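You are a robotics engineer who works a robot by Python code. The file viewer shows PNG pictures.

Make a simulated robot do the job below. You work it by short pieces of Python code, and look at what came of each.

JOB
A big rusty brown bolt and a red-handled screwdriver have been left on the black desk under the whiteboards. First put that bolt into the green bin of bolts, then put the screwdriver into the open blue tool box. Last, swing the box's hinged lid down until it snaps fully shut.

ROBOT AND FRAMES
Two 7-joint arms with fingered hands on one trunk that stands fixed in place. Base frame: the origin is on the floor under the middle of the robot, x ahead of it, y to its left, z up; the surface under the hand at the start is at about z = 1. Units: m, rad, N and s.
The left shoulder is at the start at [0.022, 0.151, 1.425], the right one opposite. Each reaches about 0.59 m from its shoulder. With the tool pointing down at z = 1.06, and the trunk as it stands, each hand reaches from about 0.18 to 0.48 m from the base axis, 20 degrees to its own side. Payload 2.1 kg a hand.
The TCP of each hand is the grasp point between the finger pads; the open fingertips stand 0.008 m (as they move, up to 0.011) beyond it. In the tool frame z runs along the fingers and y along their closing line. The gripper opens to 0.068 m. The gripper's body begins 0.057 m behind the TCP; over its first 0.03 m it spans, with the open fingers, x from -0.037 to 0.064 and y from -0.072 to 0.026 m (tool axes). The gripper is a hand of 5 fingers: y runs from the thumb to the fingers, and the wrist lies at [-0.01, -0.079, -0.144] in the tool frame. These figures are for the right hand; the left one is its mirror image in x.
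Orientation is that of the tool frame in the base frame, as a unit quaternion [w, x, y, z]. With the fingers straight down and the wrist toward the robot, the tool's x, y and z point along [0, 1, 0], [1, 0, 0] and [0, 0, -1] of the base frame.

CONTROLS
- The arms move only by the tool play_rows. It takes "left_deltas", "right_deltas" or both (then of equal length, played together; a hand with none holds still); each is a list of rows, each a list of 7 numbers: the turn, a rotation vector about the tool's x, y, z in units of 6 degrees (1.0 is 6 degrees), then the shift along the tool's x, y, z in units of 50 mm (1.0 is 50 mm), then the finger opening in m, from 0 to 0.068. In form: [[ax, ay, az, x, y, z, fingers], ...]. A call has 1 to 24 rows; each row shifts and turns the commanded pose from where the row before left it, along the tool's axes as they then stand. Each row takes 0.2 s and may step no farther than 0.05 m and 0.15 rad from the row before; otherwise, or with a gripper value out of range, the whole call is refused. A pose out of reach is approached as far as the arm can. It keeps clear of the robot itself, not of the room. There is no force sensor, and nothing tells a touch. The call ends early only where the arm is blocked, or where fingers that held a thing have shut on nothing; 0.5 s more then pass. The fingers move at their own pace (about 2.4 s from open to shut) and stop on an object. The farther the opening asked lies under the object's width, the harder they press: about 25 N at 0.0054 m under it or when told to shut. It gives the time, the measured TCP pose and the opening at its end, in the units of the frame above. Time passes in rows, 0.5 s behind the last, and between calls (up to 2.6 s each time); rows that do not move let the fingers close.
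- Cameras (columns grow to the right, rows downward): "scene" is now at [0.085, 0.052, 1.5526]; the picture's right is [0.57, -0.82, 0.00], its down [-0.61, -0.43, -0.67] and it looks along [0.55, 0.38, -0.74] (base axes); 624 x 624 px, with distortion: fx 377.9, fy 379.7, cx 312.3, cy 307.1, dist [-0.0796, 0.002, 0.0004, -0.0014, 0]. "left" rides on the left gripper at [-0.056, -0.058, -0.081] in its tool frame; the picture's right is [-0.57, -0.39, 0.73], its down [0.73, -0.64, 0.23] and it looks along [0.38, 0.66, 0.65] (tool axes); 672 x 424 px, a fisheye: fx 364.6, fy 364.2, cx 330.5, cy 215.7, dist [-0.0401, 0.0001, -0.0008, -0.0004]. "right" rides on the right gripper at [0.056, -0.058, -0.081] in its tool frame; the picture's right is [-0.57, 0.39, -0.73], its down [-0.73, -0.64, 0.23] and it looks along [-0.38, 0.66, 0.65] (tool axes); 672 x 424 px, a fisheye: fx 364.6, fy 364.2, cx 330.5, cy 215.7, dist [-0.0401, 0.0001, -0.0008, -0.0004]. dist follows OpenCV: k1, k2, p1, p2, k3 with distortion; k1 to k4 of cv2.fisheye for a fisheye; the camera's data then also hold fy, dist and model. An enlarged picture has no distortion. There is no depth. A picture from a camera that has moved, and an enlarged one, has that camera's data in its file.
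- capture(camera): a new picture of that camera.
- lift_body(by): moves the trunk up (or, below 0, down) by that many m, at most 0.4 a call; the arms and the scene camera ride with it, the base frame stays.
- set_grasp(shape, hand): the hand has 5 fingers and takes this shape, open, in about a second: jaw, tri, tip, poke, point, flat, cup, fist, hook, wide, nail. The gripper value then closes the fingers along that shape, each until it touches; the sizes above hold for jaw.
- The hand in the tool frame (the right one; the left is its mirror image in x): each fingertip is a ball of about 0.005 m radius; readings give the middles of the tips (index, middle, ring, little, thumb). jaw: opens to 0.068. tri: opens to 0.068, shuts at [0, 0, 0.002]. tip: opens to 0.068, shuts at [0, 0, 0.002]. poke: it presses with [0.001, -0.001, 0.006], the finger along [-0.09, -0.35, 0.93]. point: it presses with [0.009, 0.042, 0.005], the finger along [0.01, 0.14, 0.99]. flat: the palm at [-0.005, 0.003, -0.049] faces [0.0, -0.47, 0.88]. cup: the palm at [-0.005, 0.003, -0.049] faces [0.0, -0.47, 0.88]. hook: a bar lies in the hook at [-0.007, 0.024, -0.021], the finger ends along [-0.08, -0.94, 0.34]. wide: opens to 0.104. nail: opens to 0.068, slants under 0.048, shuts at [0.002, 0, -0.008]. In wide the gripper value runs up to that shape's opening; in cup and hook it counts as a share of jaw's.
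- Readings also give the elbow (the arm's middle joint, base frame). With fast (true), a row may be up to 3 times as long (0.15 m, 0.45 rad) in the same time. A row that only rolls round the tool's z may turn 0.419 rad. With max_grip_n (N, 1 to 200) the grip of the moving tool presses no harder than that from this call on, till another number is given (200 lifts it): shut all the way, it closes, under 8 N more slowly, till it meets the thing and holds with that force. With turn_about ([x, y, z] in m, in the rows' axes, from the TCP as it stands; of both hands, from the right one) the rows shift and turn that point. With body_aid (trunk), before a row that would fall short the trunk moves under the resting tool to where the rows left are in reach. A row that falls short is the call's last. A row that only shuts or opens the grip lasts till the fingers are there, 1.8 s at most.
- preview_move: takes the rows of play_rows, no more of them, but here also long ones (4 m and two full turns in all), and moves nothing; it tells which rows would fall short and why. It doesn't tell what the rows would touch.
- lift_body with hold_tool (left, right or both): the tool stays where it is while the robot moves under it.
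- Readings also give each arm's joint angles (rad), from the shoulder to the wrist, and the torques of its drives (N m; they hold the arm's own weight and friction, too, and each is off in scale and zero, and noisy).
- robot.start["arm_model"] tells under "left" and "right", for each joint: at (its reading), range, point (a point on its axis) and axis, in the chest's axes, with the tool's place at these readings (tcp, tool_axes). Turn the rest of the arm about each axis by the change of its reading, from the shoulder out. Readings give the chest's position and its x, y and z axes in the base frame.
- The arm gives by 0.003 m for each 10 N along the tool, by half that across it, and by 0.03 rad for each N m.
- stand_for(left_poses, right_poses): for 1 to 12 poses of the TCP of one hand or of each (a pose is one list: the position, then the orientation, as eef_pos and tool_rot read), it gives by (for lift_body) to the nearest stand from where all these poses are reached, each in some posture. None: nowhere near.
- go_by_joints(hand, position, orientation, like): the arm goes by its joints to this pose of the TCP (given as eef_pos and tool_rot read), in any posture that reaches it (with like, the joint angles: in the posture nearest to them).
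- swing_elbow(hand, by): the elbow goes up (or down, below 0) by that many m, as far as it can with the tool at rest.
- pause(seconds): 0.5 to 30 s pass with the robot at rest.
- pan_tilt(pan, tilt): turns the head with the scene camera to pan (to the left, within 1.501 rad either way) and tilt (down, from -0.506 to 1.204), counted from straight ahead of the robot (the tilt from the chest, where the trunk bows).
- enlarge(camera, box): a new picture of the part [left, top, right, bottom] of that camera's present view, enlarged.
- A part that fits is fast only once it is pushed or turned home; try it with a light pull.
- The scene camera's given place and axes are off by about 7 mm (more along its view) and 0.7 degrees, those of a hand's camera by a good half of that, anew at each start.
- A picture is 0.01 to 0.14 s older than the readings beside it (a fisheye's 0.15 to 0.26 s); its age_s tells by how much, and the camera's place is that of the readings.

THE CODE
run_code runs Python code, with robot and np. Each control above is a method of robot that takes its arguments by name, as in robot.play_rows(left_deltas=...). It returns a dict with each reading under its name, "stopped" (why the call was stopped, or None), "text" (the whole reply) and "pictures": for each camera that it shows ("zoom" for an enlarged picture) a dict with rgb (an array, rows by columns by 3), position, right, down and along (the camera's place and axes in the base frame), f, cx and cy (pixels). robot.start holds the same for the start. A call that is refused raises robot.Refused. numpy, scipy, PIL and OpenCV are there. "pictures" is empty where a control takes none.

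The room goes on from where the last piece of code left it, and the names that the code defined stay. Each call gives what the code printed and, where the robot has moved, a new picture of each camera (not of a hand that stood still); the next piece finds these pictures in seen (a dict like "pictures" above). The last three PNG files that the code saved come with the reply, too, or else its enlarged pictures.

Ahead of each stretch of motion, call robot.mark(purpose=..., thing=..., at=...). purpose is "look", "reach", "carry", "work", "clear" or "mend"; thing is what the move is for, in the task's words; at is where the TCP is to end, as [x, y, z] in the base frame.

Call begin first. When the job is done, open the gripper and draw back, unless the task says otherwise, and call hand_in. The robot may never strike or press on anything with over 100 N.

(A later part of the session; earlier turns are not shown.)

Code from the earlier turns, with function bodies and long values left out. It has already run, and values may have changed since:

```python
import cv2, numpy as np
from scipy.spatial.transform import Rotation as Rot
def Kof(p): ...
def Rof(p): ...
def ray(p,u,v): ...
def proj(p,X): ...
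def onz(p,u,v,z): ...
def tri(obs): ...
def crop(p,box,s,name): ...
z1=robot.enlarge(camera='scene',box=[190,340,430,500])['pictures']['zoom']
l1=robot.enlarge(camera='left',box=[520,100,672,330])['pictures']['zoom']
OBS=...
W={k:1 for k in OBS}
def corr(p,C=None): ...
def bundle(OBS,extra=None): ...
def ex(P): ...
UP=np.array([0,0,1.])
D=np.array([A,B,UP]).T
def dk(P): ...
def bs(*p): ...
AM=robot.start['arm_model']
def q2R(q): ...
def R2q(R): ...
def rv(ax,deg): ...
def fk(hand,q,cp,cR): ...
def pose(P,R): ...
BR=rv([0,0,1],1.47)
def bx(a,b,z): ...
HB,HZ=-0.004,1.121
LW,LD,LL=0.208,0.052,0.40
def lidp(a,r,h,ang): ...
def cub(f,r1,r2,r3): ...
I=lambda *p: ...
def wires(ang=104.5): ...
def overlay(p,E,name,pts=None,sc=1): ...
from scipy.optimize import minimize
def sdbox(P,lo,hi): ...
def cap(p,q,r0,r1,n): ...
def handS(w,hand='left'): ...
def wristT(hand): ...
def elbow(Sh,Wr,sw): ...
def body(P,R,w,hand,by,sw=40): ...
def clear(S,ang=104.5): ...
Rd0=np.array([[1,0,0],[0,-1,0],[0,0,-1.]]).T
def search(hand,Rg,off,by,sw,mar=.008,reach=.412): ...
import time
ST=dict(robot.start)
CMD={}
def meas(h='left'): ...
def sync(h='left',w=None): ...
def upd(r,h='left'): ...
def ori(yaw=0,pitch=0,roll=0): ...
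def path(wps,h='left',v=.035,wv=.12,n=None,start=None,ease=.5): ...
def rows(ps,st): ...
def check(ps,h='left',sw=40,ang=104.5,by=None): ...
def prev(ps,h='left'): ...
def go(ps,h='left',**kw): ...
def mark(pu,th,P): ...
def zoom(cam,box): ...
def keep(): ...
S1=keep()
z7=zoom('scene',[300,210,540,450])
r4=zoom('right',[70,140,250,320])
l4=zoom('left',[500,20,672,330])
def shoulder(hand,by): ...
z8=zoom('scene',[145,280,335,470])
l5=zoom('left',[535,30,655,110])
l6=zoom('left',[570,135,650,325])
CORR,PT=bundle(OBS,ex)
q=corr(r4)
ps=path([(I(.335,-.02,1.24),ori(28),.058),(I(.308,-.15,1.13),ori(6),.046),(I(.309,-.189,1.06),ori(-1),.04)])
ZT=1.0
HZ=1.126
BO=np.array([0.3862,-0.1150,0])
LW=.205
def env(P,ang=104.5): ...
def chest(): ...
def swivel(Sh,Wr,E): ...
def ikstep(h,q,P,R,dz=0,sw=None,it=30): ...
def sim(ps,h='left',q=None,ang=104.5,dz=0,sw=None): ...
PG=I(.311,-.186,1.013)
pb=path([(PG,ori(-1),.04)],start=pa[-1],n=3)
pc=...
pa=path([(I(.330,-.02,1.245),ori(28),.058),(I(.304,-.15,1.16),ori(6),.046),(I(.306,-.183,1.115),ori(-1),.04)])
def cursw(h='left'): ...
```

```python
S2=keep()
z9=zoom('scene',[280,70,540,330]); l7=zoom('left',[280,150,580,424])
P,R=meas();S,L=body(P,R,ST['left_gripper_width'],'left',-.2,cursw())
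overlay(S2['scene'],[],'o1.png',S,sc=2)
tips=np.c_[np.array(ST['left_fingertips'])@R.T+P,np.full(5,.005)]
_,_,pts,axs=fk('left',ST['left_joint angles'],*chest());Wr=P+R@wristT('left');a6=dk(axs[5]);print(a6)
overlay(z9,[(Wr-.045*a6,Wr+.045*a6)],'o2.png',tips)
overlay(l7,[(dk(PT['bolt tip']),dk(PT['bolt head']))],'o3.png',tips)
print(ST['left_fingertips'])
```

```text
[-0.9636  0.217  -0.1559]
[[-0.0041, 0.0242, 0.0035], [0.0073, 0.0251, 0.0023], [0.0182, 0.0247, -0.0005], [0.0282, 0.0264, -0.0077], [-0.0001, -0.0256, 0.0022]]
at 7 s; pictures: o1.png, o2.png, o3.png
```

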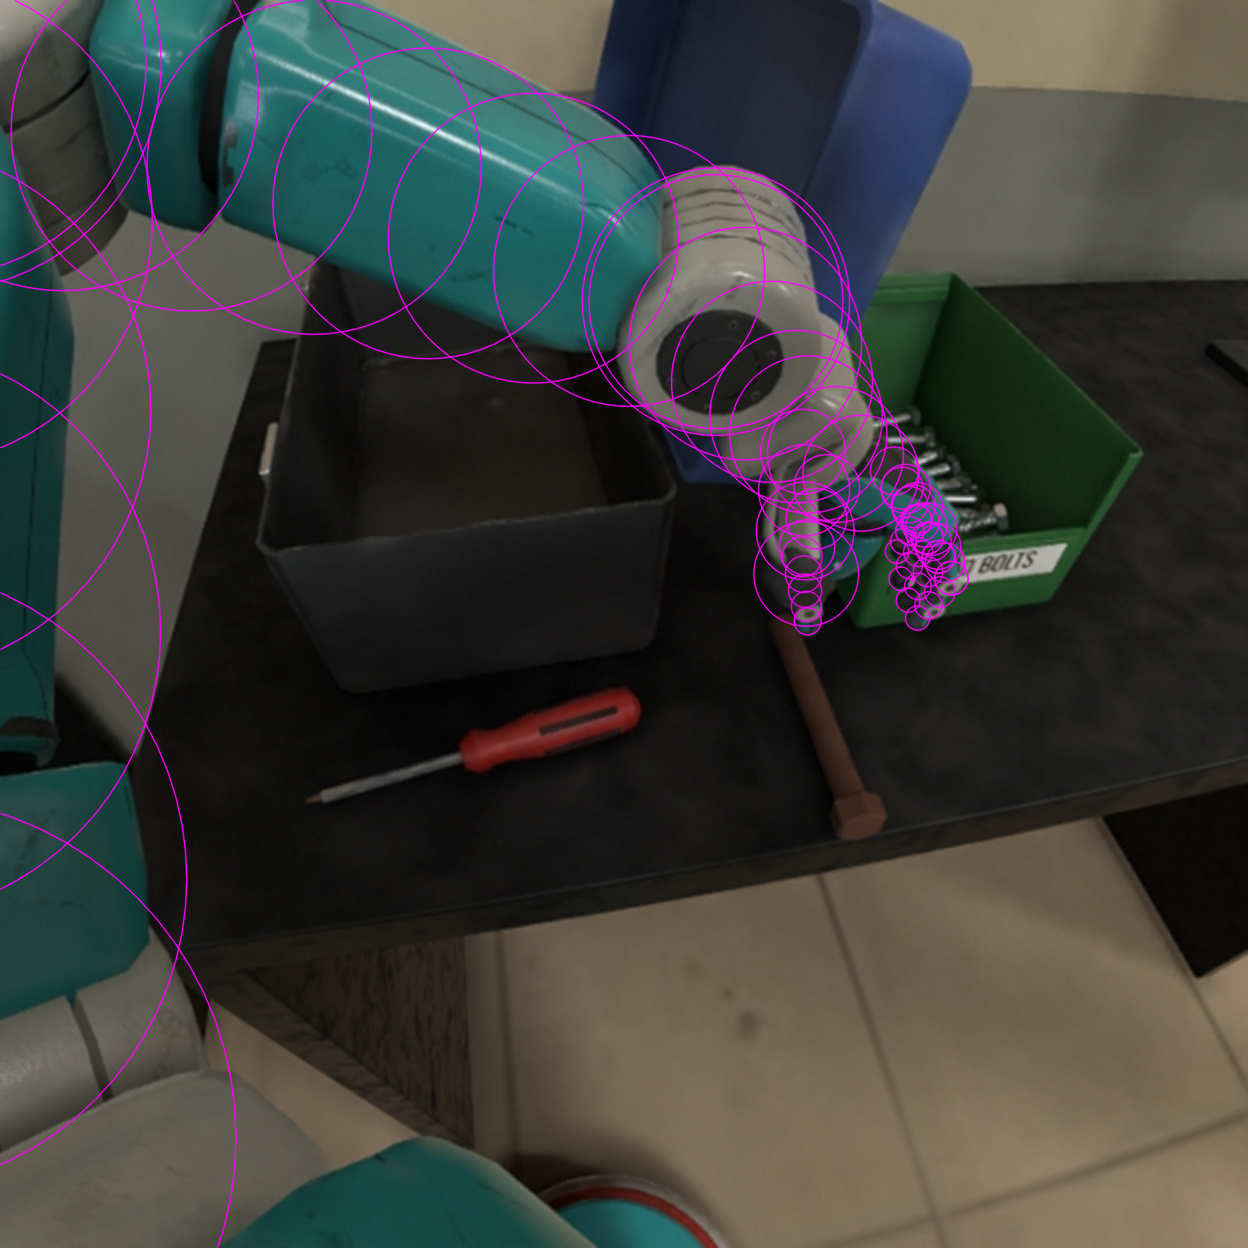

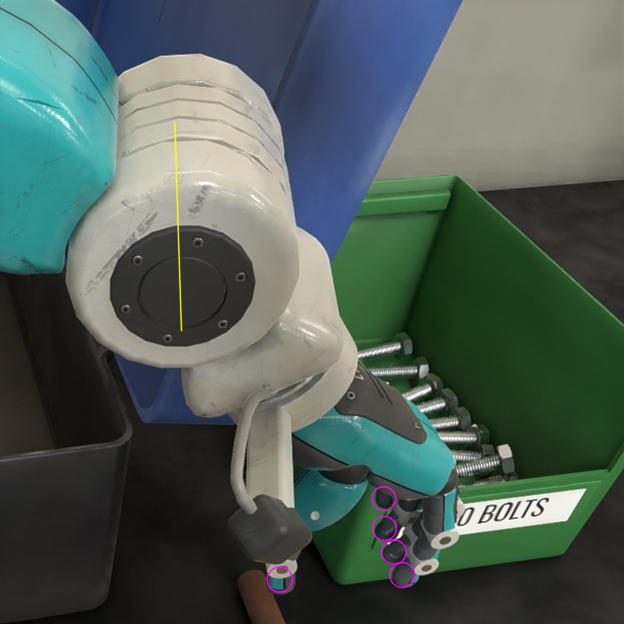

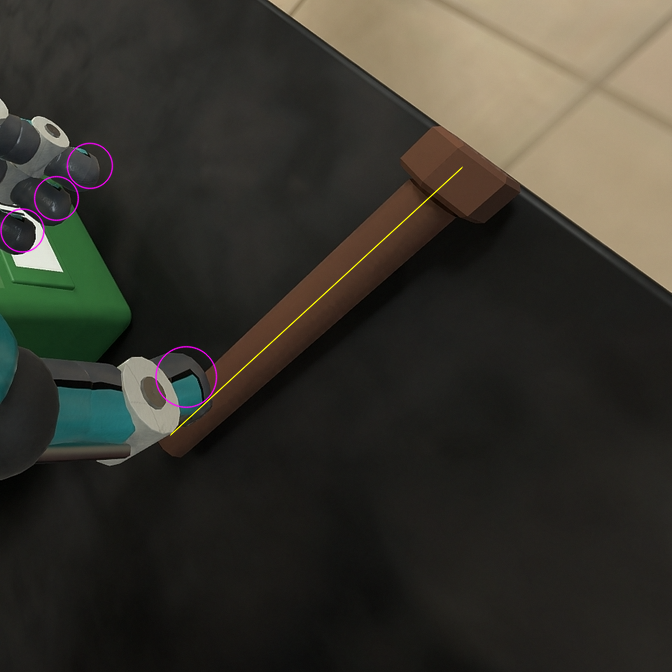

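```python
OBS['bolt head']+=[(l7,461,174)]
OBS['bolt tip']+=[(l7,169,444)]
OBS['t0']=[(l7,78,166),(z9,406,574)];OBS['t1']=[(l7,52,202),(z9,397,552)];OBS['t2']=[(l7,16,234),(z9,388,528)]
TP={f't{i}':bs(tips[i,:3]) for i in range(3)}
for k in TP: W[k]=.4
W['sd neck']=.3
def ex2(P): return ex(P)+[v for k in TP for v in (P[k]-TP[k])/.0007]
import io,contextlib
with contextlib.redirect_stdout(io.StringIO()) as f: CORR,PT=bundle(OBS,ex2)
print(f.getvalue().replace('np.float64','')[:600]);print(CORR)
for k in ['bolt tip','bolt head','sd tip','sd neck','sd end','strip0','strip1','label TL','label TR','bin FRt','bin FLt','bin BRt','bin FLb','desk NL','box NR','box NL','latchA','latchD']: print(k,dk(PT[k]))
q=corr(l7)
def ang(p,a,b): return np.arccos(ray(p,*a)[1]@ray(p,*b)[1])
X=onz(q,357,266,1.015);print(dk(X),ang(q,(338,246),(376,286))*np.linalg.norm(X-q['position']))
```

```text
bolt tip [0.4087 0.1446 1.0131] [(1.5), (0.9), (1.5), (2.3), (1.8), (1.1), (1.2)]
bolt head [0.3122 0.051  1.0157] [(0.6), (1.1), (0.8), (0.9), (2.5), (0.8), (0.5)]
sd tip [0.1561 0.2862 1.0146] [(0.3), (1.4), (0.1), (0.9)]
sd end [0.3034 0.1814 1.014 ] [(0.4), (1.0), (1.2)]
sd neck [0.2235 0.2383 1.0153] [(1.6), (2.3), (1.5), (3.9)]
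latchA [0.4626 0.2367 1.3324] [(1.5), (2.1), (0.7)]
latchB [0.4869 0.2145 1.325 ] [(0.6), (1.1), (1.6)]
latchC [0.4609 0.1873 1.3235] [(1.0), (0.8), (0.8)]
latchD [0.4365 0.2091 1.3317] [(1.4), (0.6), (1.0)]
latch2A [0.6168 0.3991 1.3323] [(0.7), (0.2), (0.6)]
lat
{'scene': array([-0.003 ,  0.0018, -0.0018,  0.0042, -0.0088, -0.0082]), 'left': array([ 0.0022, -0.0019,  0.0008,  0.0024,  0.0021,  0.0034]), 'right': array([ 0.0023, -0.0051,  0.0012, -0.0012, -0.0012,  0.0034])}
bolt tip [ 0.3913 -0.1868  1.0131]
bolt head [ 0.2568 -0.1847  1.0157]
sd tip [0.3128 0.092  1.0146]
sd neck [0.3266 0.0105 1.0153]
sd end [ 0.3428 -0.0863  1.014 ]
strip0 [ 0.3282 -0.0319  1.026 ]
strip1 [ 0.335  -0.0742  1.026 ]
label TL [ 0.3812 -0.2556  1.0612]
label TR [ 0.3812 -0.3601  1.0611]
bin FRt [ 0.3836 -0.3799  1.1248]
bin FLt [ 0.3835 -0.2369  1.1238]
bin BRt [ 0.6192 -0.3853  1.1182]
bin FLb [ 0.3861 -0.2409  1.0004]
desk NL [0.2508 0.1977 1.    ]
box NR [ 0.3903 -0.1122  1.1191]
box NL [0.3839 0.0856 1.1254]
latchA [ 0.4945 -0.1598  1.3324]
latchD [ 0.4566 -0.1608  1.3317]
[ 0.2954 -0.1862  1.015 ] 0.015190109727445018
at 7 s; pictures: none, as the robot has not moved
```

```python
PG=I(.3105,-.1862,1.0125)
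pb=path([(PG+[0,0,.035],ori(-1),.036),(PG,ori(-1),.033)],n=6);prev(pb)
r=go(pb)
P,R=meas()
if r['stopped'] is None and np.linalg.norm(P-PG)<.004:
    r=go([(PG,ori(-1),0.0)]);print(ST['left_fingertips'])
```

```text
every row is in reach
left fingertips at the last pose, as now bent (base frame): [[0.363, 0.067, 1.009], [0.372, 0.074, 1.009], [0.38, 0.081, 1.012], [0.388, 0.087, 1.02], [0.332, 0.105, 1.01]]
stopped None t 8.3 P [ 0.3077 -0.1848  1.0127] ypr [-1.1 -0.3  0.1] w 0.0339 elbow [0.3373 0.057  1.279 ] 
 q [-1.101, 2.436, 0.696, 1.969, 1.141, -0.34, 0.733] tau [6.3, 1.22, 1.94, -0.35, 0.02, 0.16, 0.02] chest [0.0142, 0.0012, 1.2244]
 err [-0.0028  0.0014  0.0002]
stopped None t 10.1 P [ 0.3086 -0.1848  1.0149] ypr [-1.2 -0.3  0.1] w 0.0068 elbow [0.3369 0.058  1.2807] 
 q [-1.096, 2.44, 0.693, 1.967, 1.152, -0.333, 0.724] tau [5.19, 1.49, 1.47, -0.15, 0.13, 0.05, 0.05] chest [0.0138, 0.0013, 1.2245]
 err [-0.0019  0.0014  0.0024]
[[-0.0032, 0.0096, 0.0035], [0.0092, 0.0084, 0.002], [0.0171, 0.0072, 0.0002], [0.0278, 0.0051, -0.008], [-0.0027, -0.0094, 0.0014]]
at 10 s; pictures: scene, left
```

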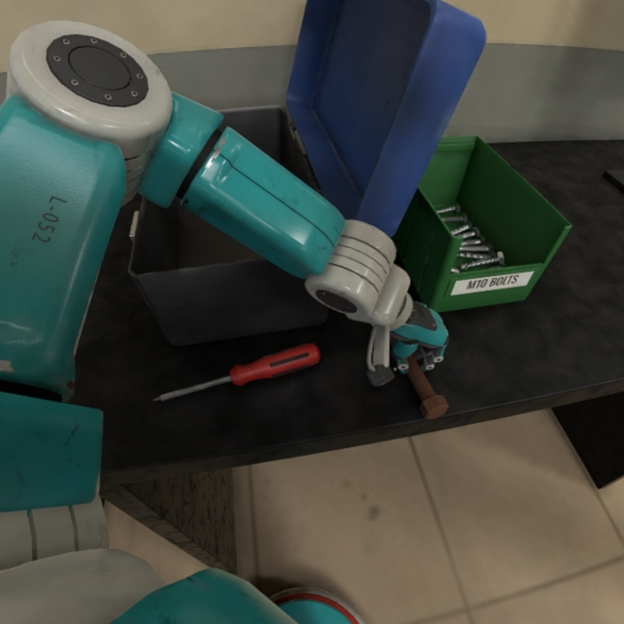

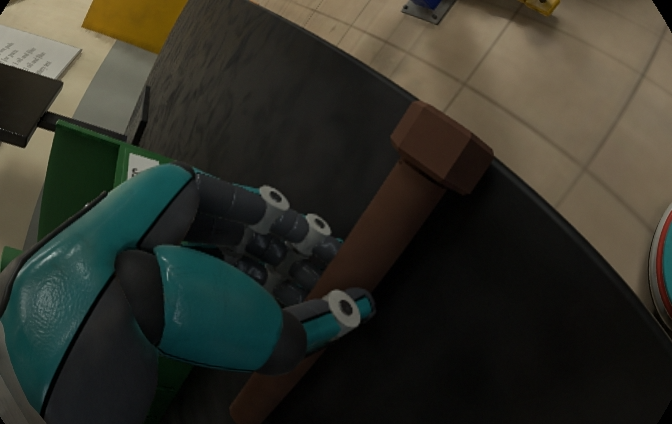

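```python
S3=keep()
z10=zoom('scene',[355,305,475,425]); l8=zoom('left',[190,90,524,424]); r5=zoom('right',[40,170,190,320])
```

```text
at 10 s; pictures: 043_zoom.png, 044_zoom.png, 045_zoom.png
```

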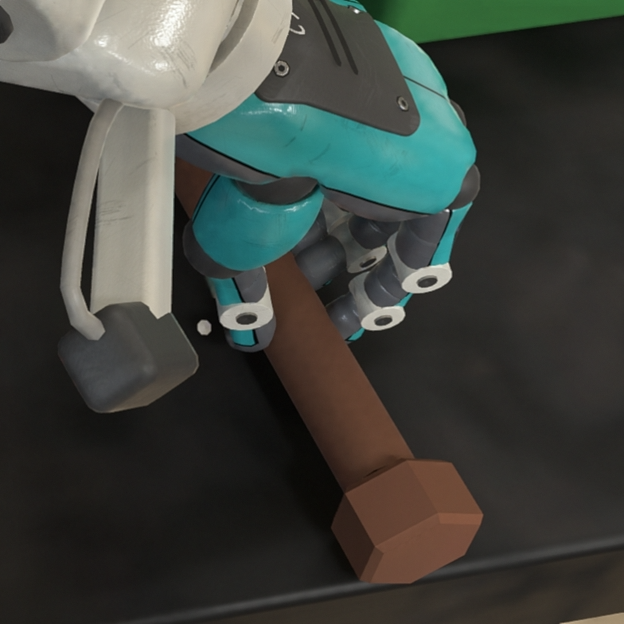

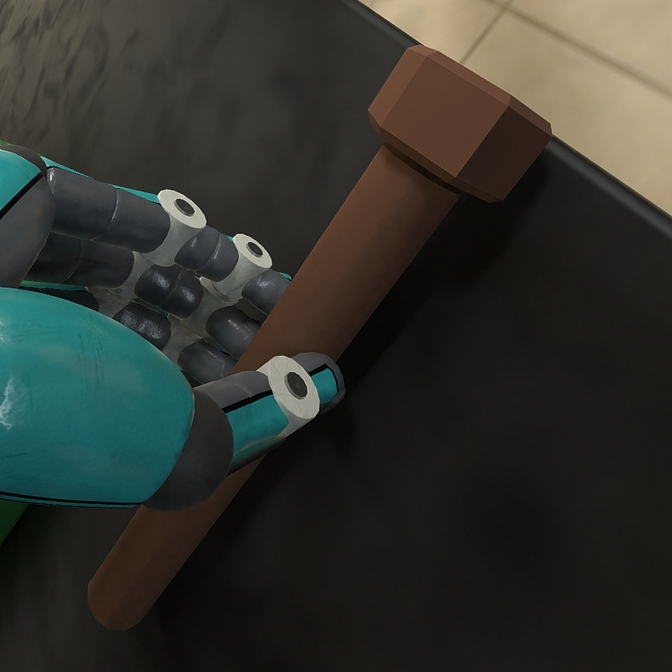

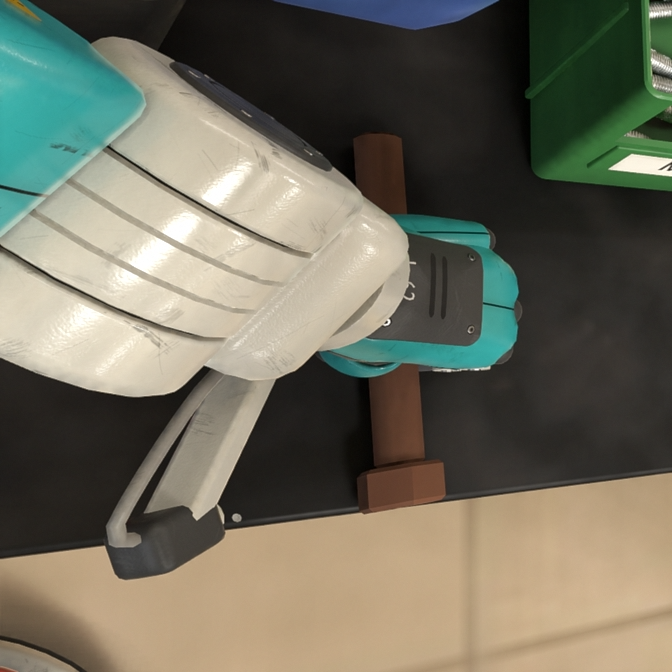

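```python
def T3(o): X,e=tri([(corr(p),u,v) for p,u,v in o]);return dk(X),e
P,R=meas()
h_,e1=T3([(z10,407,521),(l8,460,122),(r5,401,486)]);t_,e2=T3([(l8,114,604),(r5,378,138)])
print(h_,t_,e1,e2);hT=R.T@(h_-P);tT=R.T@(t_-P);print(hT,tT)
def handS(w,hand='left'):
    y=w/2+.005
    S=[cap((.01,-.079,-.144),(.01,-.046,-.1),.04,.028,4),cap((.01,-.04,-.092),(.01,-.015,-.072),.026,.021,3),cap((-.058,-.062,-.086),(-.012,-.053,-.103),.012,.010,5),
       cap((0,-y,.001),(0,-.024-w*.15,-.035),.006,.008,5),cap((0,-.027-w*.1,-.045),(0,-.028,-.07),.011,.012,3)]
    for x,x2,z in((-.004,-.007,.003),(.007,.006,.003),(.018,.018,0),(.028,.030,-.008)):
        S+=[cap((x,y,z),(x2,.018+w*.32,-.025),.0055,.007,4),cap((x2,.018+w*.32,-.025),(x2,.012,-.055),.007,.01,4)]
    S=np.vstack(S)
    if hand=='right': S[:,0]*=-1
    return S
def body(P,R,w,hand,by,sw=40):
    S=handS(w,hand);S=np.c_[S[:,:3]@R.T+P,S[:,3]];Wr=P+R@wristT(hand);Sh=shoulder(hand,by);E=elbow(Sh,Wr,sw)
    return np.vstack([S,cap(Wr,E,.034,.038,8),cap(E,Sh,.045,.05,6)]),np.linalg.norm(Wr-Sh)
def boltS(hT,tT):
    u=(tT-hT)/np.linalg.norm(tT-hT);return np.vstack([cap(hT+u*.012,tT-u*.004,.008,.008,12),[np.r_[hT,.0145]]])
def search2(BT,mar,bm,reach,sw=100,pw=.05):
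    best=None;com=BT[-1,:3]+.4*(BT[-2,:3]-BT[-1,:3])
    def parts(x):
        P=x[:3]*.1+[.44,-.31,1.07];R=ori(*np.degrees(x[3:]));S,L=body(P,R,.03,'left',-.2,sw);return P,R,S,L,np.c_[BT[:,:3]@R.T+P,BT[:,3]]
    def con(x):
        P,R,S,L,Bs=parts(x);e=env(S[:,:3]);return 10*np.concatenate([np.min(list(e.values()),0)-S[:,3]-mar,[reach-L],Bs[:,0]-Bs[:,3]-.386-bm,Bs[:,1]-Bs[:,3]+.378-bm,-.241-bm-Bs[:,1]-Bs[:,3],Bs[:,2]-Bs[:,3]-1.037,.7-abs(x[4:5])])
    def f(x): P,R,*_=parts(x);return (P+R@com)[2]*10+pw*x[4]**2
    for y0 in(.4,.8):
      for p0 in(-.3,0,.2):
        r=minimize(f,[0,0,.2,y0,p0,-.3],constraints={'type':'ineq','fun':con},method='SLSQP',options={'maxiter':60})
        if con(r.x).min()>-.005 and(best is None or r.fun<best.fun): best=r
    P,R,S,L,Bs=parts(best.x);print(mar,bm,reach,'P',P,np.degrees(best.x[3:]).round(0),'com',(P+R@com)[2].round(3),'head',Bs[-1,:3],'tip',Bs[-2,:3],'L',round(L,3),clear(S))
BT=boltS(hT,tT)
for mar,bm,reach in((.008,.006,.412),(.012,.008,.412),(.01,.006,.418),(.01,.006,.405)): search2(BT,mar,bm,reach)
```

```text
[ 0.2573 -0.188   1.0134] [ 0.3922 -0.1777  1.01  ] [0.0026, 0.0015, 0.002] [0.0005, 0.0005]
[-0.0512  0.0042  0.0012] [ 0.0834 -0.0088  0.0054]
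0.008 0.006 0.412 P [ 0.4386 -0.3178  1.0569] [46. -5. -8.] com 1.054 head [ 0.4065 -0.3575  1.0515] tip [ 0.4882 -0.255   1.058 ] L 0.411 {'desk': 0.0471, 'box': 0.0662, 'lid': 0.008, 'bin': 0.008, 'pile': 0.0171}
0.012 0.008 0.412 P [ 0.4416 -0.3175  1.0613] [ 44. -10.  -9.] com 1.059 head [ 0.4085 -0.3555  1.0515] tip [ 0.4934 -0.257   1.0694] L 0.412 {'desk': 0.0514, 'box': 0.071, 'lid': 0.012, 'bin': 0.0124, 'pile': 0.0214}
0.01 0.006 0.418 P [ 0.4387 -0.3179  1.0575] [46. -6. -5.] com 1.055 head [ 0.4065 -0.3575  1.0515] tip [ 0.4881 -0.255   1.0597] L 0.418 {'desk': 0.0488, 'box': 0.0745, 'lid': 0.01, 'bin': 0.0147, 'pile': 0.0188}
0.01 0.006 0.405 P [ 0.4371 -0.3179  1.063 ] [ 47. -13. -12.] com 1.06 head [ 0.4065 -0.3575  1.0515] tip [ 0.4855 -0.255   1.0737] L 0.405 {'desk': 0.0518, 'box': 0.0716, 'lid': 0.0229, 'bin': 0.01, 'pile': 0.0218}
at 10 s; pictures: none, as the robot has not moved
```

```python
tips=np.c_[np.array(ST['left_fingertips'])@R.T+P,np.full(5,.005)]
overlay(l8,[(h_,t_)],'o1.png',tips);overlay(z10,[(h_,t_)],'o2.png',tips)
q=corr(l8);o=R.T@(dk(q['position'])-P)
def plane(a,b):
    n=np.cross(R.T@dk(ray(q,*a)[1]),R.T@dk(ray(q,*b)[1]));return n/np.linalg.norm(n)
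n1=plane((382,146),(240,358));n2=plane((459,198),(138,623))
for rad in(.007,.0075,.008):
    best=[]
    for sg in(1,-1):
        X=np.linalg.solve(np.array([n1,n2,[1,0,0]]),[n1@o+sg*rad,n2@o-sg*rad,0]);best.append(X)
    print(rad,best)
```

```text
0.007 [array([ 0.    , -0.1187, -0.1431]), array([ 0.    , -0.0054, -0.0032])]
0.0075 [array([ 0.    , -0.1228, -0.1481]), array([ 0.    , -0.0013,  0.0018])]
0.008 [array([ 0.    , -0.1268, -0.1531]), array([0.    , 0.0027, 0.0068])]
at 10 s; pictures: o1.png, o2.png
```

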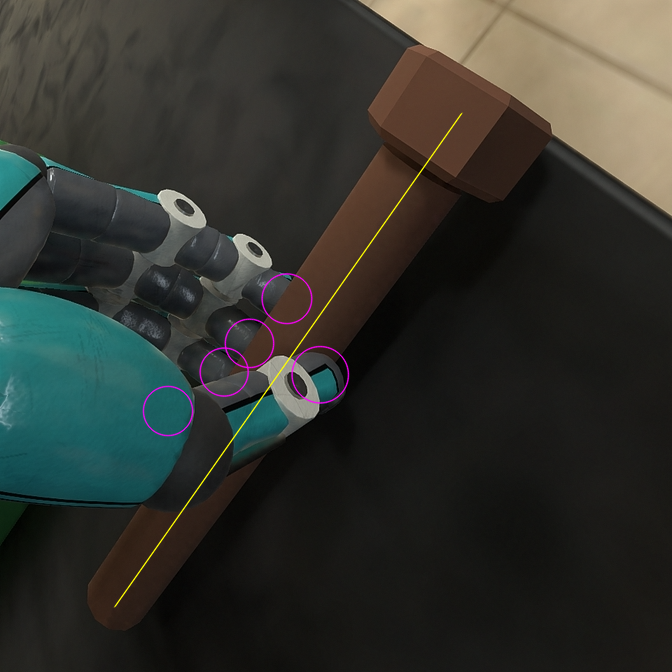

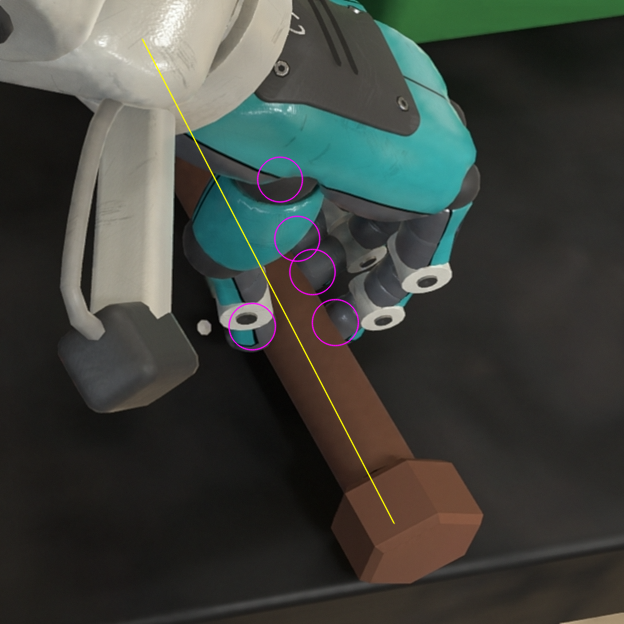

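```python
BT=boltS(I(-.0512,.0048,.0005),I(.0834,-.0088,.004))
PR=I(.441,-.3165,1.064);RR=ori(44,-11,-10)
P1=PG+[-.002,-.002,.022]
p1=path([(P1,ori(0),0.)],n=3)
pc=path([(I(.302,-.215,1.085),ori(8,-5,-5),0.),(I(.325,-.285,1.122),ori(20,-12,-10),0.),(I(.385,-.315,1.128),ori(30,-14,-11),0.),(I(.438,-.3165,1.118),ori(39,-13,-11),0.)],start=p1[-1],v=.03,wv=.1)
pd=path([(PR,RR,0.)],start=pc[-1],n=4)
def objclear(ps,OT,ang=104.5):
    for p,r,w in ps: print('obj',p.round(3),' '.join(f'{k}{v*1000:.0f}' for k,v in clear(np.c_[OT[:,:3]@r.T+p,OT[:,3]],ang).items()))
sim(p1+pc+pd,sw=120);objclear(p1+pc+pd,BT);print(len(p1+pc+pd));prev(p1+pc+pd)
```

```text
[ 0.31  -0.187  1.019] q [-1.16  2.38  0.8   1.97  1.22 -0.42  0.62] sw 120 E [0.341 0.065 1.269] L 0.277 desk11 box33 lid29 bin44 pile46 
[ 0.309 -0.188  1.028] q [-1.12  2.38  0.8   1.98  1.26 -0.43  0.61] sw 120 E [0.34  0.066 1.275] L 0.274 desk19 box38 lid30 bin44 pile49 
[ 0.308 -0.188  1.034] q [-1.1   2.38  0.8   1.99  1.28 -0.44  0.6 ] sw 120 E [0.339 0.067 1.279] L 0.273 desk26 box41 lid32 bin44 pile52 
[ 0.306 -0.192  1.046] q [-1.05  2.39  0.81  2.03  1.21 -0.47  0.72] sw 120 E [0.337 0.067 1.287] L 0.267 desk38 box51 lid39 bin45 pile59 
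[ 0.303 -0.2    1.065] q [-1.    2.41  0.83  2.06  1.13 -0.52  0.87] sw 120 E [0.333 0.064 1.297] L 0.261 desk56 box68 lid50 bin44 pile68 
[ 0.302 -0.215  1.085] q [-0.97  2.46  0.88  2.06  1.08 -0.61  1.01] sw 120 E [0.328 0.055 1.307] L 0.261 desk77 box87 lid61 bin42 pile79 
[ 0.306 -0.239  1.102] q [-0.98  2.55  0.95  1.99  1.06 -0.71  1.08] sw 120 E [0.323 0.036 1.312] L 0.273 desk94 box108 lid69 bin39 pile88 
[ 0.315 -0.267  1.116] q [-1.02  2.65  1.02  1.85  1.08 -0.78  1.09] sw 120 E [0.316 0.013 1.312] L 0.296 desk107 box129 lid70 bin35 pile96 
[ 0.328 -0.288  1.123] q [-1.06  2.74  1.06  1.7   1.1  -0.84  1.08] sw 120 E [ 0.309 -0.006  1.308] L 0.317 desk114 box140 lid67 bin38 pile96 
[ 0.352 -0.305  1.126] q [-1.1   2.81  1.07  1.51  1.14 -0.85  1.01] sw 120 E [ 0.304 -0.022  1.301] L 0.343 desk118 box137 lid57 bin44 pile92 
[ 0.381 -0.315  1.128] q [-1.15  2.86  1.07  1.3   1.21 -0.84  0.91] sw 120 E [ 0.3   -0.033  1.293] L 0.366 desk120 box131 lid42 bin38 pile90 
[ 0.407 -0.316  1.126] q [-1.19  2.89  1.06  1.14  1.26 -0.83  0.85] sw 120 E [ 0.298 -0.041  1.284] L 0.382 desk117 box123 lid26 bin41 pile87 
[ 0.427 -0.316  1.121] q [-1.23  2.92  1.06  1.01  1.3  -0.81  0.8 ] sw 120 E [ 0.295 -0.048  1.275] L 0.394 desk113 box116 lid14 bin43 pile83 
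[ 0.438 -0.317  1.118] q [-1.26  2.95  1.06  0.91  1.33 -0.81  0.76] sw 120 E [ 0.293 -0.053  1.269] L 0.401 desk110 box111 lid8 bin42 pile80 
[ 0.439 -0.317  1.108] q [-1.29  2.95  1.05  0.9   1.31 -0.8   0.79] sw 120 E [ 0.293 -0.055  1.263] L 0.402 desk99 box105 lid9 bin39 pile69 
[ 0.44  -0.316  1.091] q [-1.33  2.97  1.05  0.87  1.28 -0.79  0.84] sw 120 E [ 0.292 -0.058  1.254] L 0.404 desk83 box95 lid11 bin31 pile53 
[ 0.44  -0.316  1.074] q [-1.38  2.98  1.04  0.83  1.25 -0.78  0.88] sw 120 E [ 0.29  -0.062  1.244] L 0.406 desk66 box85 lid13 bin19 pile36 
[ 0.441 -0.316  1.064] q [-1.41  3.    1.04  0.8   1.24 -0.77  0.9 ] sw 120 E [ 0.288 -0.065  1.237] L 0.408 desk56 box80 lid14 bin11 pile26 
obj [ 0.31  -0.187  1.019] desk4 box56 lid94 bin48 pile48
obj [ 0.309 -0.188  1.028] desk13 box57 lid85 bin47 pile47
obj [ 0.308 -0.188  1.034] desk20 box57 lid79 bin47 pile47
obj [ 0.306 -0.192  1.046] desk30 box59 lid66 bin45 pile47
obj [ 0.303 -0.2    1.065] desk47 box64 lid48 bin40 pile51
obj [ 0.302 -0.215  1.085] desk66 box73 lid32 bin31 pile61
obj [ 0.306 -0.239  1.102] desk81 box91 lid37 bin12 pile72
obj [ 0.315 -0.267  1.116] desk92 box114 lid54 bin-9 pile85
obj [ 0.328 -0.288  1.123] desk98 box131 lid68 bin2 pile91
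obj [ 0.352 -0.305  1.126] desk100 box143 lid78 bin20 pile90
obj [ 0.381 -0.315  1.128] desk102 box149 lid83 bin26 pile80
obj [ 0.407 -0.316  1.126] desk100 box146 lid81 bin10 pile70
obj [ 0.427 -0.316  1.121] desk95 box143 lid80 bin6 pile65
obj [ 0.438 -0.317  1.118] desk92 box141 lid79 bin11 pile62
obj [ 0.439 -0.317  1.108] desk82 box140 lid81 bin11 pile52
obj [ 0.44  -0.316  1.091] desk66 box138 lid84 bin7 pile36
obj [ 0.44  -0.316  1.074] desk50 box137 lid87 bin8 pile20
obj [ 0.441 -0.316  1.064] desk40 box136 lid90 bin8 pile10
18
left hand would fall short: row 8, 9, 10, 11, 12, 13, 14, 16, 17, 18 (row 8: joint 1, 2 at its end (1 is at the shoulder); short by 0.011 m and 0.035 rad; another posture of the arm reaches the last pose; with body_aid the robot looks for a place from which the rows are in reach)
left fingertips at the last pose, as now bent (base frame): [[0.544, 0.083, 1.062], [0.542, 0.097, 1.066], [0.541, 0.104, 1.069], [0.538, 0.113, 1.078], [0.525, 0.086, 1.06]]
at 10 s; pictures: scene
```

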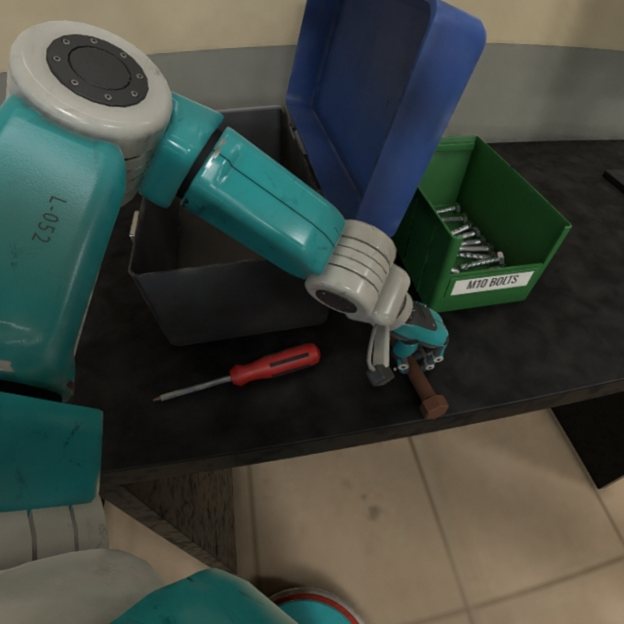

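```python
RNG=np.array(AM['left']['range'])
def fkd(h,q,dz=0):
    cp,cR=chest();p,T,pts,axs=fk(h,q,cp+UP*dz,cR);return dk(p+[.004,.003,-.001]),D.T@T,dk(pts),dk(axs)
def bodyq(h,q,w,OT=None,dz=0):
    P,R,pts,axs=fkd(h,q,dz);S=handS(w,h)
    if OT is not None:S=np.vstack([S,OT])
    S=np.c_[S[:,:3]@R.T+P,S[:,3]];Wr=P+R@wristT(h)
    return np.vstack([S,cap(Wr,pts[4],.034,.036,6),cap(pts[3]-.015*axs[3],pts[3]+.015*axs[3],.043,.043,2),cap(pts[3],pts[2],.04,.042,4)]),P,R
RS=bodyq('right',ST['right_joint angles'],.068)[0]
def selfc(S,O): return float((np.linalg.norm(S[:,None,:3]-O[None,:,:3],axis=2)-S[:,None,3]-O[None,:,3]).min())
def jpath(qa,qb,show=False,OT=BT,n=21):
    out=[];Ps=[];Rs=[]
    for t in np.linspace(0,1,n):
        S,P,R=bodyq('left',qa+(qb-qa)*t,.01,OT);c=clear(S);c['R']=selfc(S,RS);out.append(min(c.values()));Ps.append(P);Rs.append(R)
        if show: print(round(t,2),P.round(3),Rot.from_matrix(R@Rd0.T).as_euler('ZYX',degrees=True).round(0),' '.join(f'{k}{v*1000:.0f}' for k,v in c.items()))
    Ps=np.array(Ps);rot=sum(Rot.from_matrix(a.T@b).magnitude() for a,b in zip(Rs,Rs[1:]))
    dev=np.linalg.norm(Ps-np.linspace(Ps[0],Ps[-1],n),axis=1).max()
    return min(out),np.linalg.norm(np.diff(Ps,axis=0),axis=1).sum(),np.degrees(rot),dev,min(Ps[0,2],Ps[-1,2])-Ps[:,2].min()
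def follow(ps,q):
    for p,r,w in ps:q=ikstep('left',q,p,r,it=8)[0]
    return q
q0=np.array(ST['left_joint angles'])
Pb,Rb=I(.32,-.29,1.14),ori(20,-12,-10)
for Pa,ya in((I(.29,-.18,1.10),(0,0,0)),(I(.28,-.17,1.14),(5,-5,-20)),(I(.28,-.14,1.16),(10,-5,-30))):
    qa=follow(path([(Pa,ori(*ya),0)]),q0);print('start',Pa,ya,qa.round(2))
    for sw in(0,20,40,60,90):
        for seed in([1.2,.2,-1,1.6,2,-1,0],[1.2,.2,-1,1.6,-.5,1,2.5]):
            qb,_,E,e=ikstep('left',seed,Pb,Rb,sw=sw,it=80)
            if e<.001 and (qb>RNG[:,0]).all() and (qb<RNG[:,1]).all(): print('  ',sw,qb.round(2),np.round(jpath(qa,qb),3))
```

```text
start [ 0.29 -0.18  1.1 ] (0, 0, 0) [-0.73  2.42  0.69  2.12  1.61 -0.45  0.51]
   0 [ 0.92 -0.26 -0.21  1.69 -0.07 -1.76 -0.24] [-0.028  0.735 91.399  0.31   0.066]
   20 [ 1.   -0.02 -0.44  1.69  0.2  -1.74  0.04] [-0.034  0.684 87.618  0.291  0.059]
   40 [ 1.14  0.19 -0.7   1.69  0.46 -1.65  0.29] [-0.041  0.64  90.009  0.274  0.049]
   60 [ 1.33  0.36 -0.99  1.69  0.68 -1.5   0.52] [-0.038  0.604 96.79   0.26   0.039]
   90 [ 1.72  0.48 -1.52  1.69  0.96 -1.21  0.8 ] [ -0.04    0.562 114.183   0.242   0.026]
start [ 0.28 -0.17  1.14] (5, -5, -20) [-0.83  2.05  0.95  2.45  0.88 -0.65  1.03]
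   0 [ 0.92 -0.26 -0.21  1.69 -0.07 -1.76 -0.24] [ -0.029   0.767 126.177   0.322   0.096]
   20 [ 1.   -0.02 -0.44  1.69  0.2  -1.74  0.04] [ -0.039   0.687 115.437   0.292   0.084]
   40 [ 1.14  0.19 -0.7   1.69  0.46 -1.65  0.29] [ -0.036   0.615 108.748   0.264   0.071]
   60 [ 1.33  0.36 -0.99  1.69  0.68 -1.5   0.52] [ -0.042   0.55  105.956   0.239   0.058]
   90 [ 1.72  0.48 -1.52  1.69  0.96 -1.21  0.8 ] [ -0.032   0.469 110.715   0.202   0.044]
start [ 0.28 -0.14  1.16] (10, -5, -30) [-0.83  1.76  1.    2.64  0.72 -0.72  1.07]
   0 [ 0.92 -0.26 -0.21  1.69 -0.07 -1.76 -0.24] [ -0.031   0.702 125.4     0.293   0.09 ]
   20 [ 1.   -0.02 -0.44  1.69  0.2  -1.74  0.04] [ -0.038   0.616 112.499   0.259   0.076]
   40 [ 1.14  0.19 -0.7   1.69  0.46 -1.65  0.29] [ -0.04    0.537 103.402   0.226   0.061]
   60 [ 1.33  0.36 -0.99  1.69  0.68 -1.5   0.52] [-0.032  0.465 98.268  0.195  0.048]
   90 [ 1.72  0.48 -1.52  1.69  0.96 -1.21  0.8 ] [ -0.033   0.378 100.676   0.149   0.032]
at 10 s; pictures: none, as the robot has not moved
```

```python
def jp2(qa,qb,n=15):
    cs=[];Ps=[];Rs=[]
    for t in np.linspace(0,1,n):
        S,P,R=bodyq('left',qa+(qb-qa)*t,.01,BT);e=np.min(list(env(S[:,:3]).values()),0)-S[:,3]
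        cs+= [e.min(),selfc(S,RS[::2]),selfc(S[:-6],TORSO)];Ps.append(P);Rs.append(R)
    return np.array(cs),np.array(Ps),Rs
TORSO=np.array([np.r_[dk([.02,0,z]),r_] for z,r_ in((1.38,.115),(1.22,.115),(1.1,.11),(1.0,.1))]+[np.r_[shoulder('left',-.2),.055]])
PF=I(.385,-.315,1.135);RF=ori(30,-14,-11)
cache={}
def ev(x):
    k=x.tobytes()
    if k not in cache:
        if len(cache)>200:cache.clear()
        cache[k]=jp2(x[:7],x[7:])
    return cache[k]
def cost(x):
    cs,Ps,Rs=ev(x);Q=np.vstack([PG+[0,0,.05],Ps,PF]);RR_=[ori(0)]+Rs+[RF]
    return np.linalg.norm(np.diff(Q,axis=0),axis=1).sum()+.12*sum(Rot.from_matrix(a.T@b).magnitude() for a,b in zip(RR_,RR_[1:]))+.3*((x[:3]-[-.7,2.2,.85])**2).sum()*.1
def cons(x):
    cs,Ps,Rs=ev(x);return np.r_[cs-.03,.17-np.linalg.norm(Ps-np.linspace(Ps[0],Ps[-1],len(Ps)),axis=1)]*10
t0=time.time();sols=[]
for x0 in([-.83,2.05,.95,2.4,.88,-.65,1.03,1.72,.48,-1.52,1.69,.96,-1.21,.8],[-.73,2.3,.8,2.3,1.3,-.45,.8,1.2,.3,-.9,2.2,.5,-1.5,.4]):
    r=minimize(cost,x0,constraints={'type':'ineq','fun':cons},bounds=[(a+.1,b-.1) for a,b in RNG]*2,method='SLSQP',options={'maxiter':25})
    print(r.fun,r.x.round(2),cons(r.x).min(),time.time()-t0);print(jpath(r.x[:7],r.x[7:],True,n=11));sols.append(r.x)
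    for q_ in(r.x[:7],r.x[7:]):
        pts=fkd('left',q_)[2];print('sw',swivel(pts[1],pts[5],pts[3]),pts[3],pts[5])
```

```text
0.8046554336955942 [ 0.02  1.67 -0.11  1.64 -1.04  0.45  2.33 -0.48  2.03 -0.07  1.53  0.67  0.3   1.15] -0.07026091018316534 7.288250684738159
0.0 [ 0.517 -0.025  1.114] [ 21. -15. -21.] desk88 box32 lid61 bin174 pile188 R257
0.1 [ 0.513 -0.027  1.112] [ 19. -13. -21.] desk88 box31 lid61 bin174 pile187 R256
0.2 [ 0.51  -0.028  1.111] [ 19. -11. -22.] desk88 box30 lid60 bin172 pile186 R254
0.3 [ 0.508 -0.03   1.11 ] [ 19. -10. -23.] desk88 box30 lid58 bin170 pile184 R252
0.4 [ 0.508 -0.032  1.11 ] [ 19.  -8. -23.] desk89 box30 lid55 bin168 pile182 R250
0.5 [ 0.51  -0.035  1.109] [ 20.  -7. -24.] desk90 box31 lid52 bin165 pile180 R248
0.6 [ 0.512 -0.037  1.108] [ 21.  -6. -24.] desk90 box31 lid50 bin162 pile177 R246
0.7 [ 0.515 -0.039  1.107] [ 22.  -5. -25.] desk89 box32 lid47 bin159 pile174 R243
0.8 [ 0.519 -0.04   1.105] [ 24.  -5. -25.] desk87 box29 lid45 bin156 pile171 R241
0.9 [ 0.523 -0.042  1.102] [ 26.  -5. -25.] desk85 box26 lid44 bin153 pile167 R238
1.0 [ 0.528 -0.043  1.098] [ 28.  -4. -25.] desk81 box23 lid43 bin150 pile163 R234
(0.023, np.float64(0.03909646031626939), np.float64(17.506467466251006), np.float64(0.013133241193861262), np.float64(0.0))
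sw 99.39343397313031 [0.2986 0.2194 1.2438] [0.4511 0.0872 1.2196]
sw 132.06421478646274 [0.3147 0.1736 1.2944] [0.4635 0.0757 1.1965]
0.5543472394059482 [ 0.02  1.47 -0.07  2.41  1.62 -0.57  0.2   0.53  0.8  -0.24  2.39  1.19 -1.42  0.5 ] 0.0009102038702480525 14.562583208084106
0.0 [ 0.275 -0.108  1.098] [  3.  21. -19.] desk56 box31 lid58 bin129 pile139 R200
0.1 [ 0.275 -0.109  1.097] [  4.  20. -18.] desk55 box31 lid58 bin128 pile138 R199
0.2 [ 0.275 -0.11   1.096] [  4.  20. -17.] desk54 box31 lid57 bin126 pile137 R196
0.3 [ 0.275 -0.113  1.095] [  5.  20. -16.] desk54 box31 lid56 bin124 pile136 R192
0.4 [ 0.275 -0.116  1.095] [  5.  20. -15.] desk54 box31 lid56 bin121 pile134 R188
0.5 [ 0.275 -0.12   1.095] [  6.  19. -15.] desk55 box31 lid55 bin118 pile131 R183
0.6 [ 0.275 -0.124  1.096] [  7.  19. -14.] desk57 box31 lid56 bin114 pile129 R177
0.7 [ 0.274 -0.129  1.097] [  8.  18. -13.] desk59 box32 lid56 bin111 pile126 R170
0.8 [ 0.274 -0.134  1.099] [  9.  18. -12.] desk55 box30 lid58 bin107 pile123 R162
0.9 [ 0.273 -0.14   1.102] [ 10.  17. -11.] desk49 box30 lid59 bin103 pile121 R153
1.0 [ 0.271 -0.146  1.106] [ 11.  17. -11.] desk44 box32 lid58 bin100 pile119 R144
(0.03, np.float64(0.04176370190958502), np.float64(10.261083958290834), np.float64(0.01008640719993743), np.float64(0.0031022349703273555))
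sw 87.24625026048909 [0.2977 0.2198 1.2003] [0.311  0.017  1.1989]
sw 46.72846719934667 [0.3022 0.1244 1.098 ] [ 0.2914 -0.0335  1.2256]
at 10 s; pictures: none, as the robot has not moved
```

```python
res={}
for Pa,ya in((I(.285,-.17,1.10),(0,10,-10)),(I(.28,-.14,1.10),(0,15,-20)),(I(.28,-.15,1.12),(0,15,-15)),(I(.275,-.12,1.11),(0,18,-20))):
    qa=follow(path([(Pa,ori(*ya),0)]),q0);print('start',Pa,ya,qa.round(2))
    r=minimize(lambda y:cost(np.r_[qa,y])+.03*(y[1]-.6)**2,[.53,.8,-.24,2.39,1.19,-1.42,.5],constraints={'type':'ineq','fun':lambda y:cons(np.r_[qa,y])[3:]},bounds=[(.45,2.8),(-.3,.95)]+[(a+.1,b-.1) for a,b in RNG[2:]],method='SLSQP',options={'maxiter':25})
    print(r.fun,r.x.round(2),cons(np.r_[qa,r.x]).min());print(jpath(qa,r.x,True,n=7));res[tuple(Pa)]=(qa,r.x)
    pts=fkd('left',r.x)[2];print('sw',swivel(pts[1],pts[5],pts[3]),pts[3],pts[5])
S,_,_=bodyq('left',q0,.01);_,_,pts,axs=fkd('left',q0)
def circ(c,ax,r_):
    u=np.cross(ax,[.3,.5,.8]);u/=np.linalg.norm(u);v=np.cross(ax,u);C=[c+r_*(u*np.cos(t)+v*np.sin(t)) for t in np.linspace(0,2*np.pi,25)];return list(zip(C,C[1:]))
overlay(S3['scene'],circ(pts[3]+.035*axs[3],axs[3],.035)+circ(pts[3]-.035*axs[3],axs[3],.035)+circ(pts[5]+.033*axs[5],axs[5],.027)+circ(pts[5]-.033*axs[5],axs[5],.027)+circ(pts[4],axs[4],.033)+circ(pts[2]+axs[2]*.1,axs[2],.04),'o1.png')
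```

```text
start [ 0.285 -0.17   1.1  ] (0, 10, -10) [-0.74  2.23  0.62  2.19  1.67 -0.27  0.4 ]
0.6741245192332163 [ 0.48  0.72 -0.22  2.41  1.08 -1.39  0.54] -0.3919904480668299
0.0 [ 0.285 -0.17   1.1  ] [ -0.  10. -10.] desk73 box45 lid37 bin68 pile83 R137
0.17 [ 0.331 -0.128  1.107] [11.  7. -9.] desk84 box-7 lid10 bin92 pile125 R163
0.33 [ 0.35  -0.096  1.104] [19.  8. -9.] desk80 box-6 lid11 bin119 pile146 R189
0.5 [ 0.349 -0.085  1.095] [ 23.  12. -10.] desk66 box-8 lid25 bin131 pile151 R203
0.67 [ 0.333 -0.096  1.088] [ 23.  16. -11.] desk53 box-7 lid26 bin124 pile143 R201
0.83 [ 0.305 -0.125  1.091] [ 19.  19. -13.] desk52 box5 lid29 bin108 pile129 R182
1.0 [ 0.268 -0.159  1.109] [ 12.  19. -16.] desk30 box41 lid59 bin95 pile110 R146
(-0.0085, np.float64(0.2299385963318527), np.float64(40.84400529825171), np.float64(0.10850877973597448), np.float64(0.012446679961944485))
sw 42.55153216493549 [0.2921 0.1167 1.0831] [ 0.2842 -0.0354  1.2177]
start [ 0.28 -0.14  1.1 ] (0, 15, -20) [-0.58  1.99  0.37  2.34  1.56 -0.11  0.37]
1.2927852089895773 [ 0.45  0.95 -1.01  2.41  1.56  1.34  2.78] -0.017815529252574944
0.0 [ 0.28 -0.14  1.1 ] [  0.  15. -20.] desk65 box28 lid53 bin98 pile106 R179
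0.17 [ 0.29  -0.142  1.136] [ 11.  46. -32.] desk66 box39 lid35 bin102 pile117 R168
0.33 [ 0.301 -0.136  1.176] [-14.  78. -69.] desk88 box31 lid36 bin110 pile130 R124
0.5 [ 0.314 -0.122  1.211] [-131.   60.  171.] desk97 box35 lid42 bin121 pile168 R128
0.67 [ 0.325 -0.102  1.231] [-143.   23.  166.] desk77 box48 lid46 bin137 pile190 R144
0.83 [ 0.332 -0.087  1.234] [-157.  -11.  173.] desk65 box34 lid52 bin149 pile201 R103
1.0 [ 0.328 -0.086  1.225] [ 175.  -37. -164.] desk43 box54 lid30 bin144 pile201 R108
(0.0282, np.float64(0.17631713699133283), np.float64(223.94934071924703), np.float64(0.050256988005886155), np.float64(0.0))
sw 67.65796096432558 [0.2927 0.1515 1.0969] [ 0.2234 -0.0395  1.1037]
start [ 0.28 -0.15  1.12] (0, 15, -15) [-0.66  2.01  0.62  2.27  1.83 -0.32  0.22]
1.6690876916920576 [ 0.45  0.88  2.27  2.41  2.76 -1.57  2.29] -0.6455763293355242
0.0 [ 0.28 -0.15  1.12] [  0.  15. -15.] desk86 box34 lid35 bin88 pile108 R148
0.17 [ 0.27  -0.146  1.232] [  7.  30. -25.] desk178 box74 lid45 bin121 pile185 R82
0.33 [ 0.243 -0.1    1.327] [  5.  45. -36.] desk198 box146 lid105 bin211 pile281 R17
0.5 [ 0.204 -0.026  1.382] [ -5.  57. -50.] desk176 box142 lid192 bin304 pile368 R58
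0.67 [0.164 0.051 1.39 ] [-25.  65. -72.] desk141 box132 lid276 bin378 pile412 R138
0.83 [0.134 0.111 1.358] [ -54.   68. -103.] desk91 box114 lid286 bin375 pile401 R214
1.0 [0.12  0.139 1.305] [ -83.   63. -134.] desk49 box90 lid270 bin363 pile386 R261
(0.016623226308878823, np.float64(0.5443658798687206), np.float64(92.8951040519918), np.float64(0.17073881155326007), np.float64(0.0))
sw -49.283082028854814 [0.2787 0.1874 1.1038] [0.1458 0.2805 1.2263]
start [ 0.275 -0.12   1.11 ] (0, 18, -20) [-0.49  1.75  0.39  2.39  1.8  -0.34  0.1 ]
0.7691895887449695 [ 0.45  0.95 -0.01  2.41  1.71 -1.55  1.21] -0.0036951860193231573
0.0 [ 0.275 -0.12   1.11 ] [ -0.  18. -20.] desk71 box30 lid55 bin117 pile128 R185
0.17 [ 0.277 -0.106  1.114] [  9.  26. -14.] desk66 box33 lid55 bin129 pile150 R180
0.33 [ 0.274 -0.097  1.118] [17. 34. -8.] desk61 box45 lid59 bin141 pile168 R170
0.5 [ 0.267 -0.091  1.121] [27. 40.  1.] desk59 box53 lid67 bin152 pile176 R159
0.67 [ 0.256 -0.089  1.125] [36. 44. 11.] desk60 box57 lid75 bin159 pile182 R148
0.83 [ 0.245 -0.09   1.129] [46. 45. 22.] desk65 box45 lid84 bin165 pile189 R135
1.0 [ 0.233 -0.092  1.135] [53. 44. 31.] desk63 box33 lid94 bin168 pile197 R120
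(0.0296, np.float64(0.0719841515753959), np.float64(56.37955253973955), np.float64(0.01952142991945564), np.float64(0.0))
sw 49.26652951565598 [0.3043 0.1573 1.1174] [0.3047 0.0014 1.2479]
at 10 s; pictures: o1.png
```

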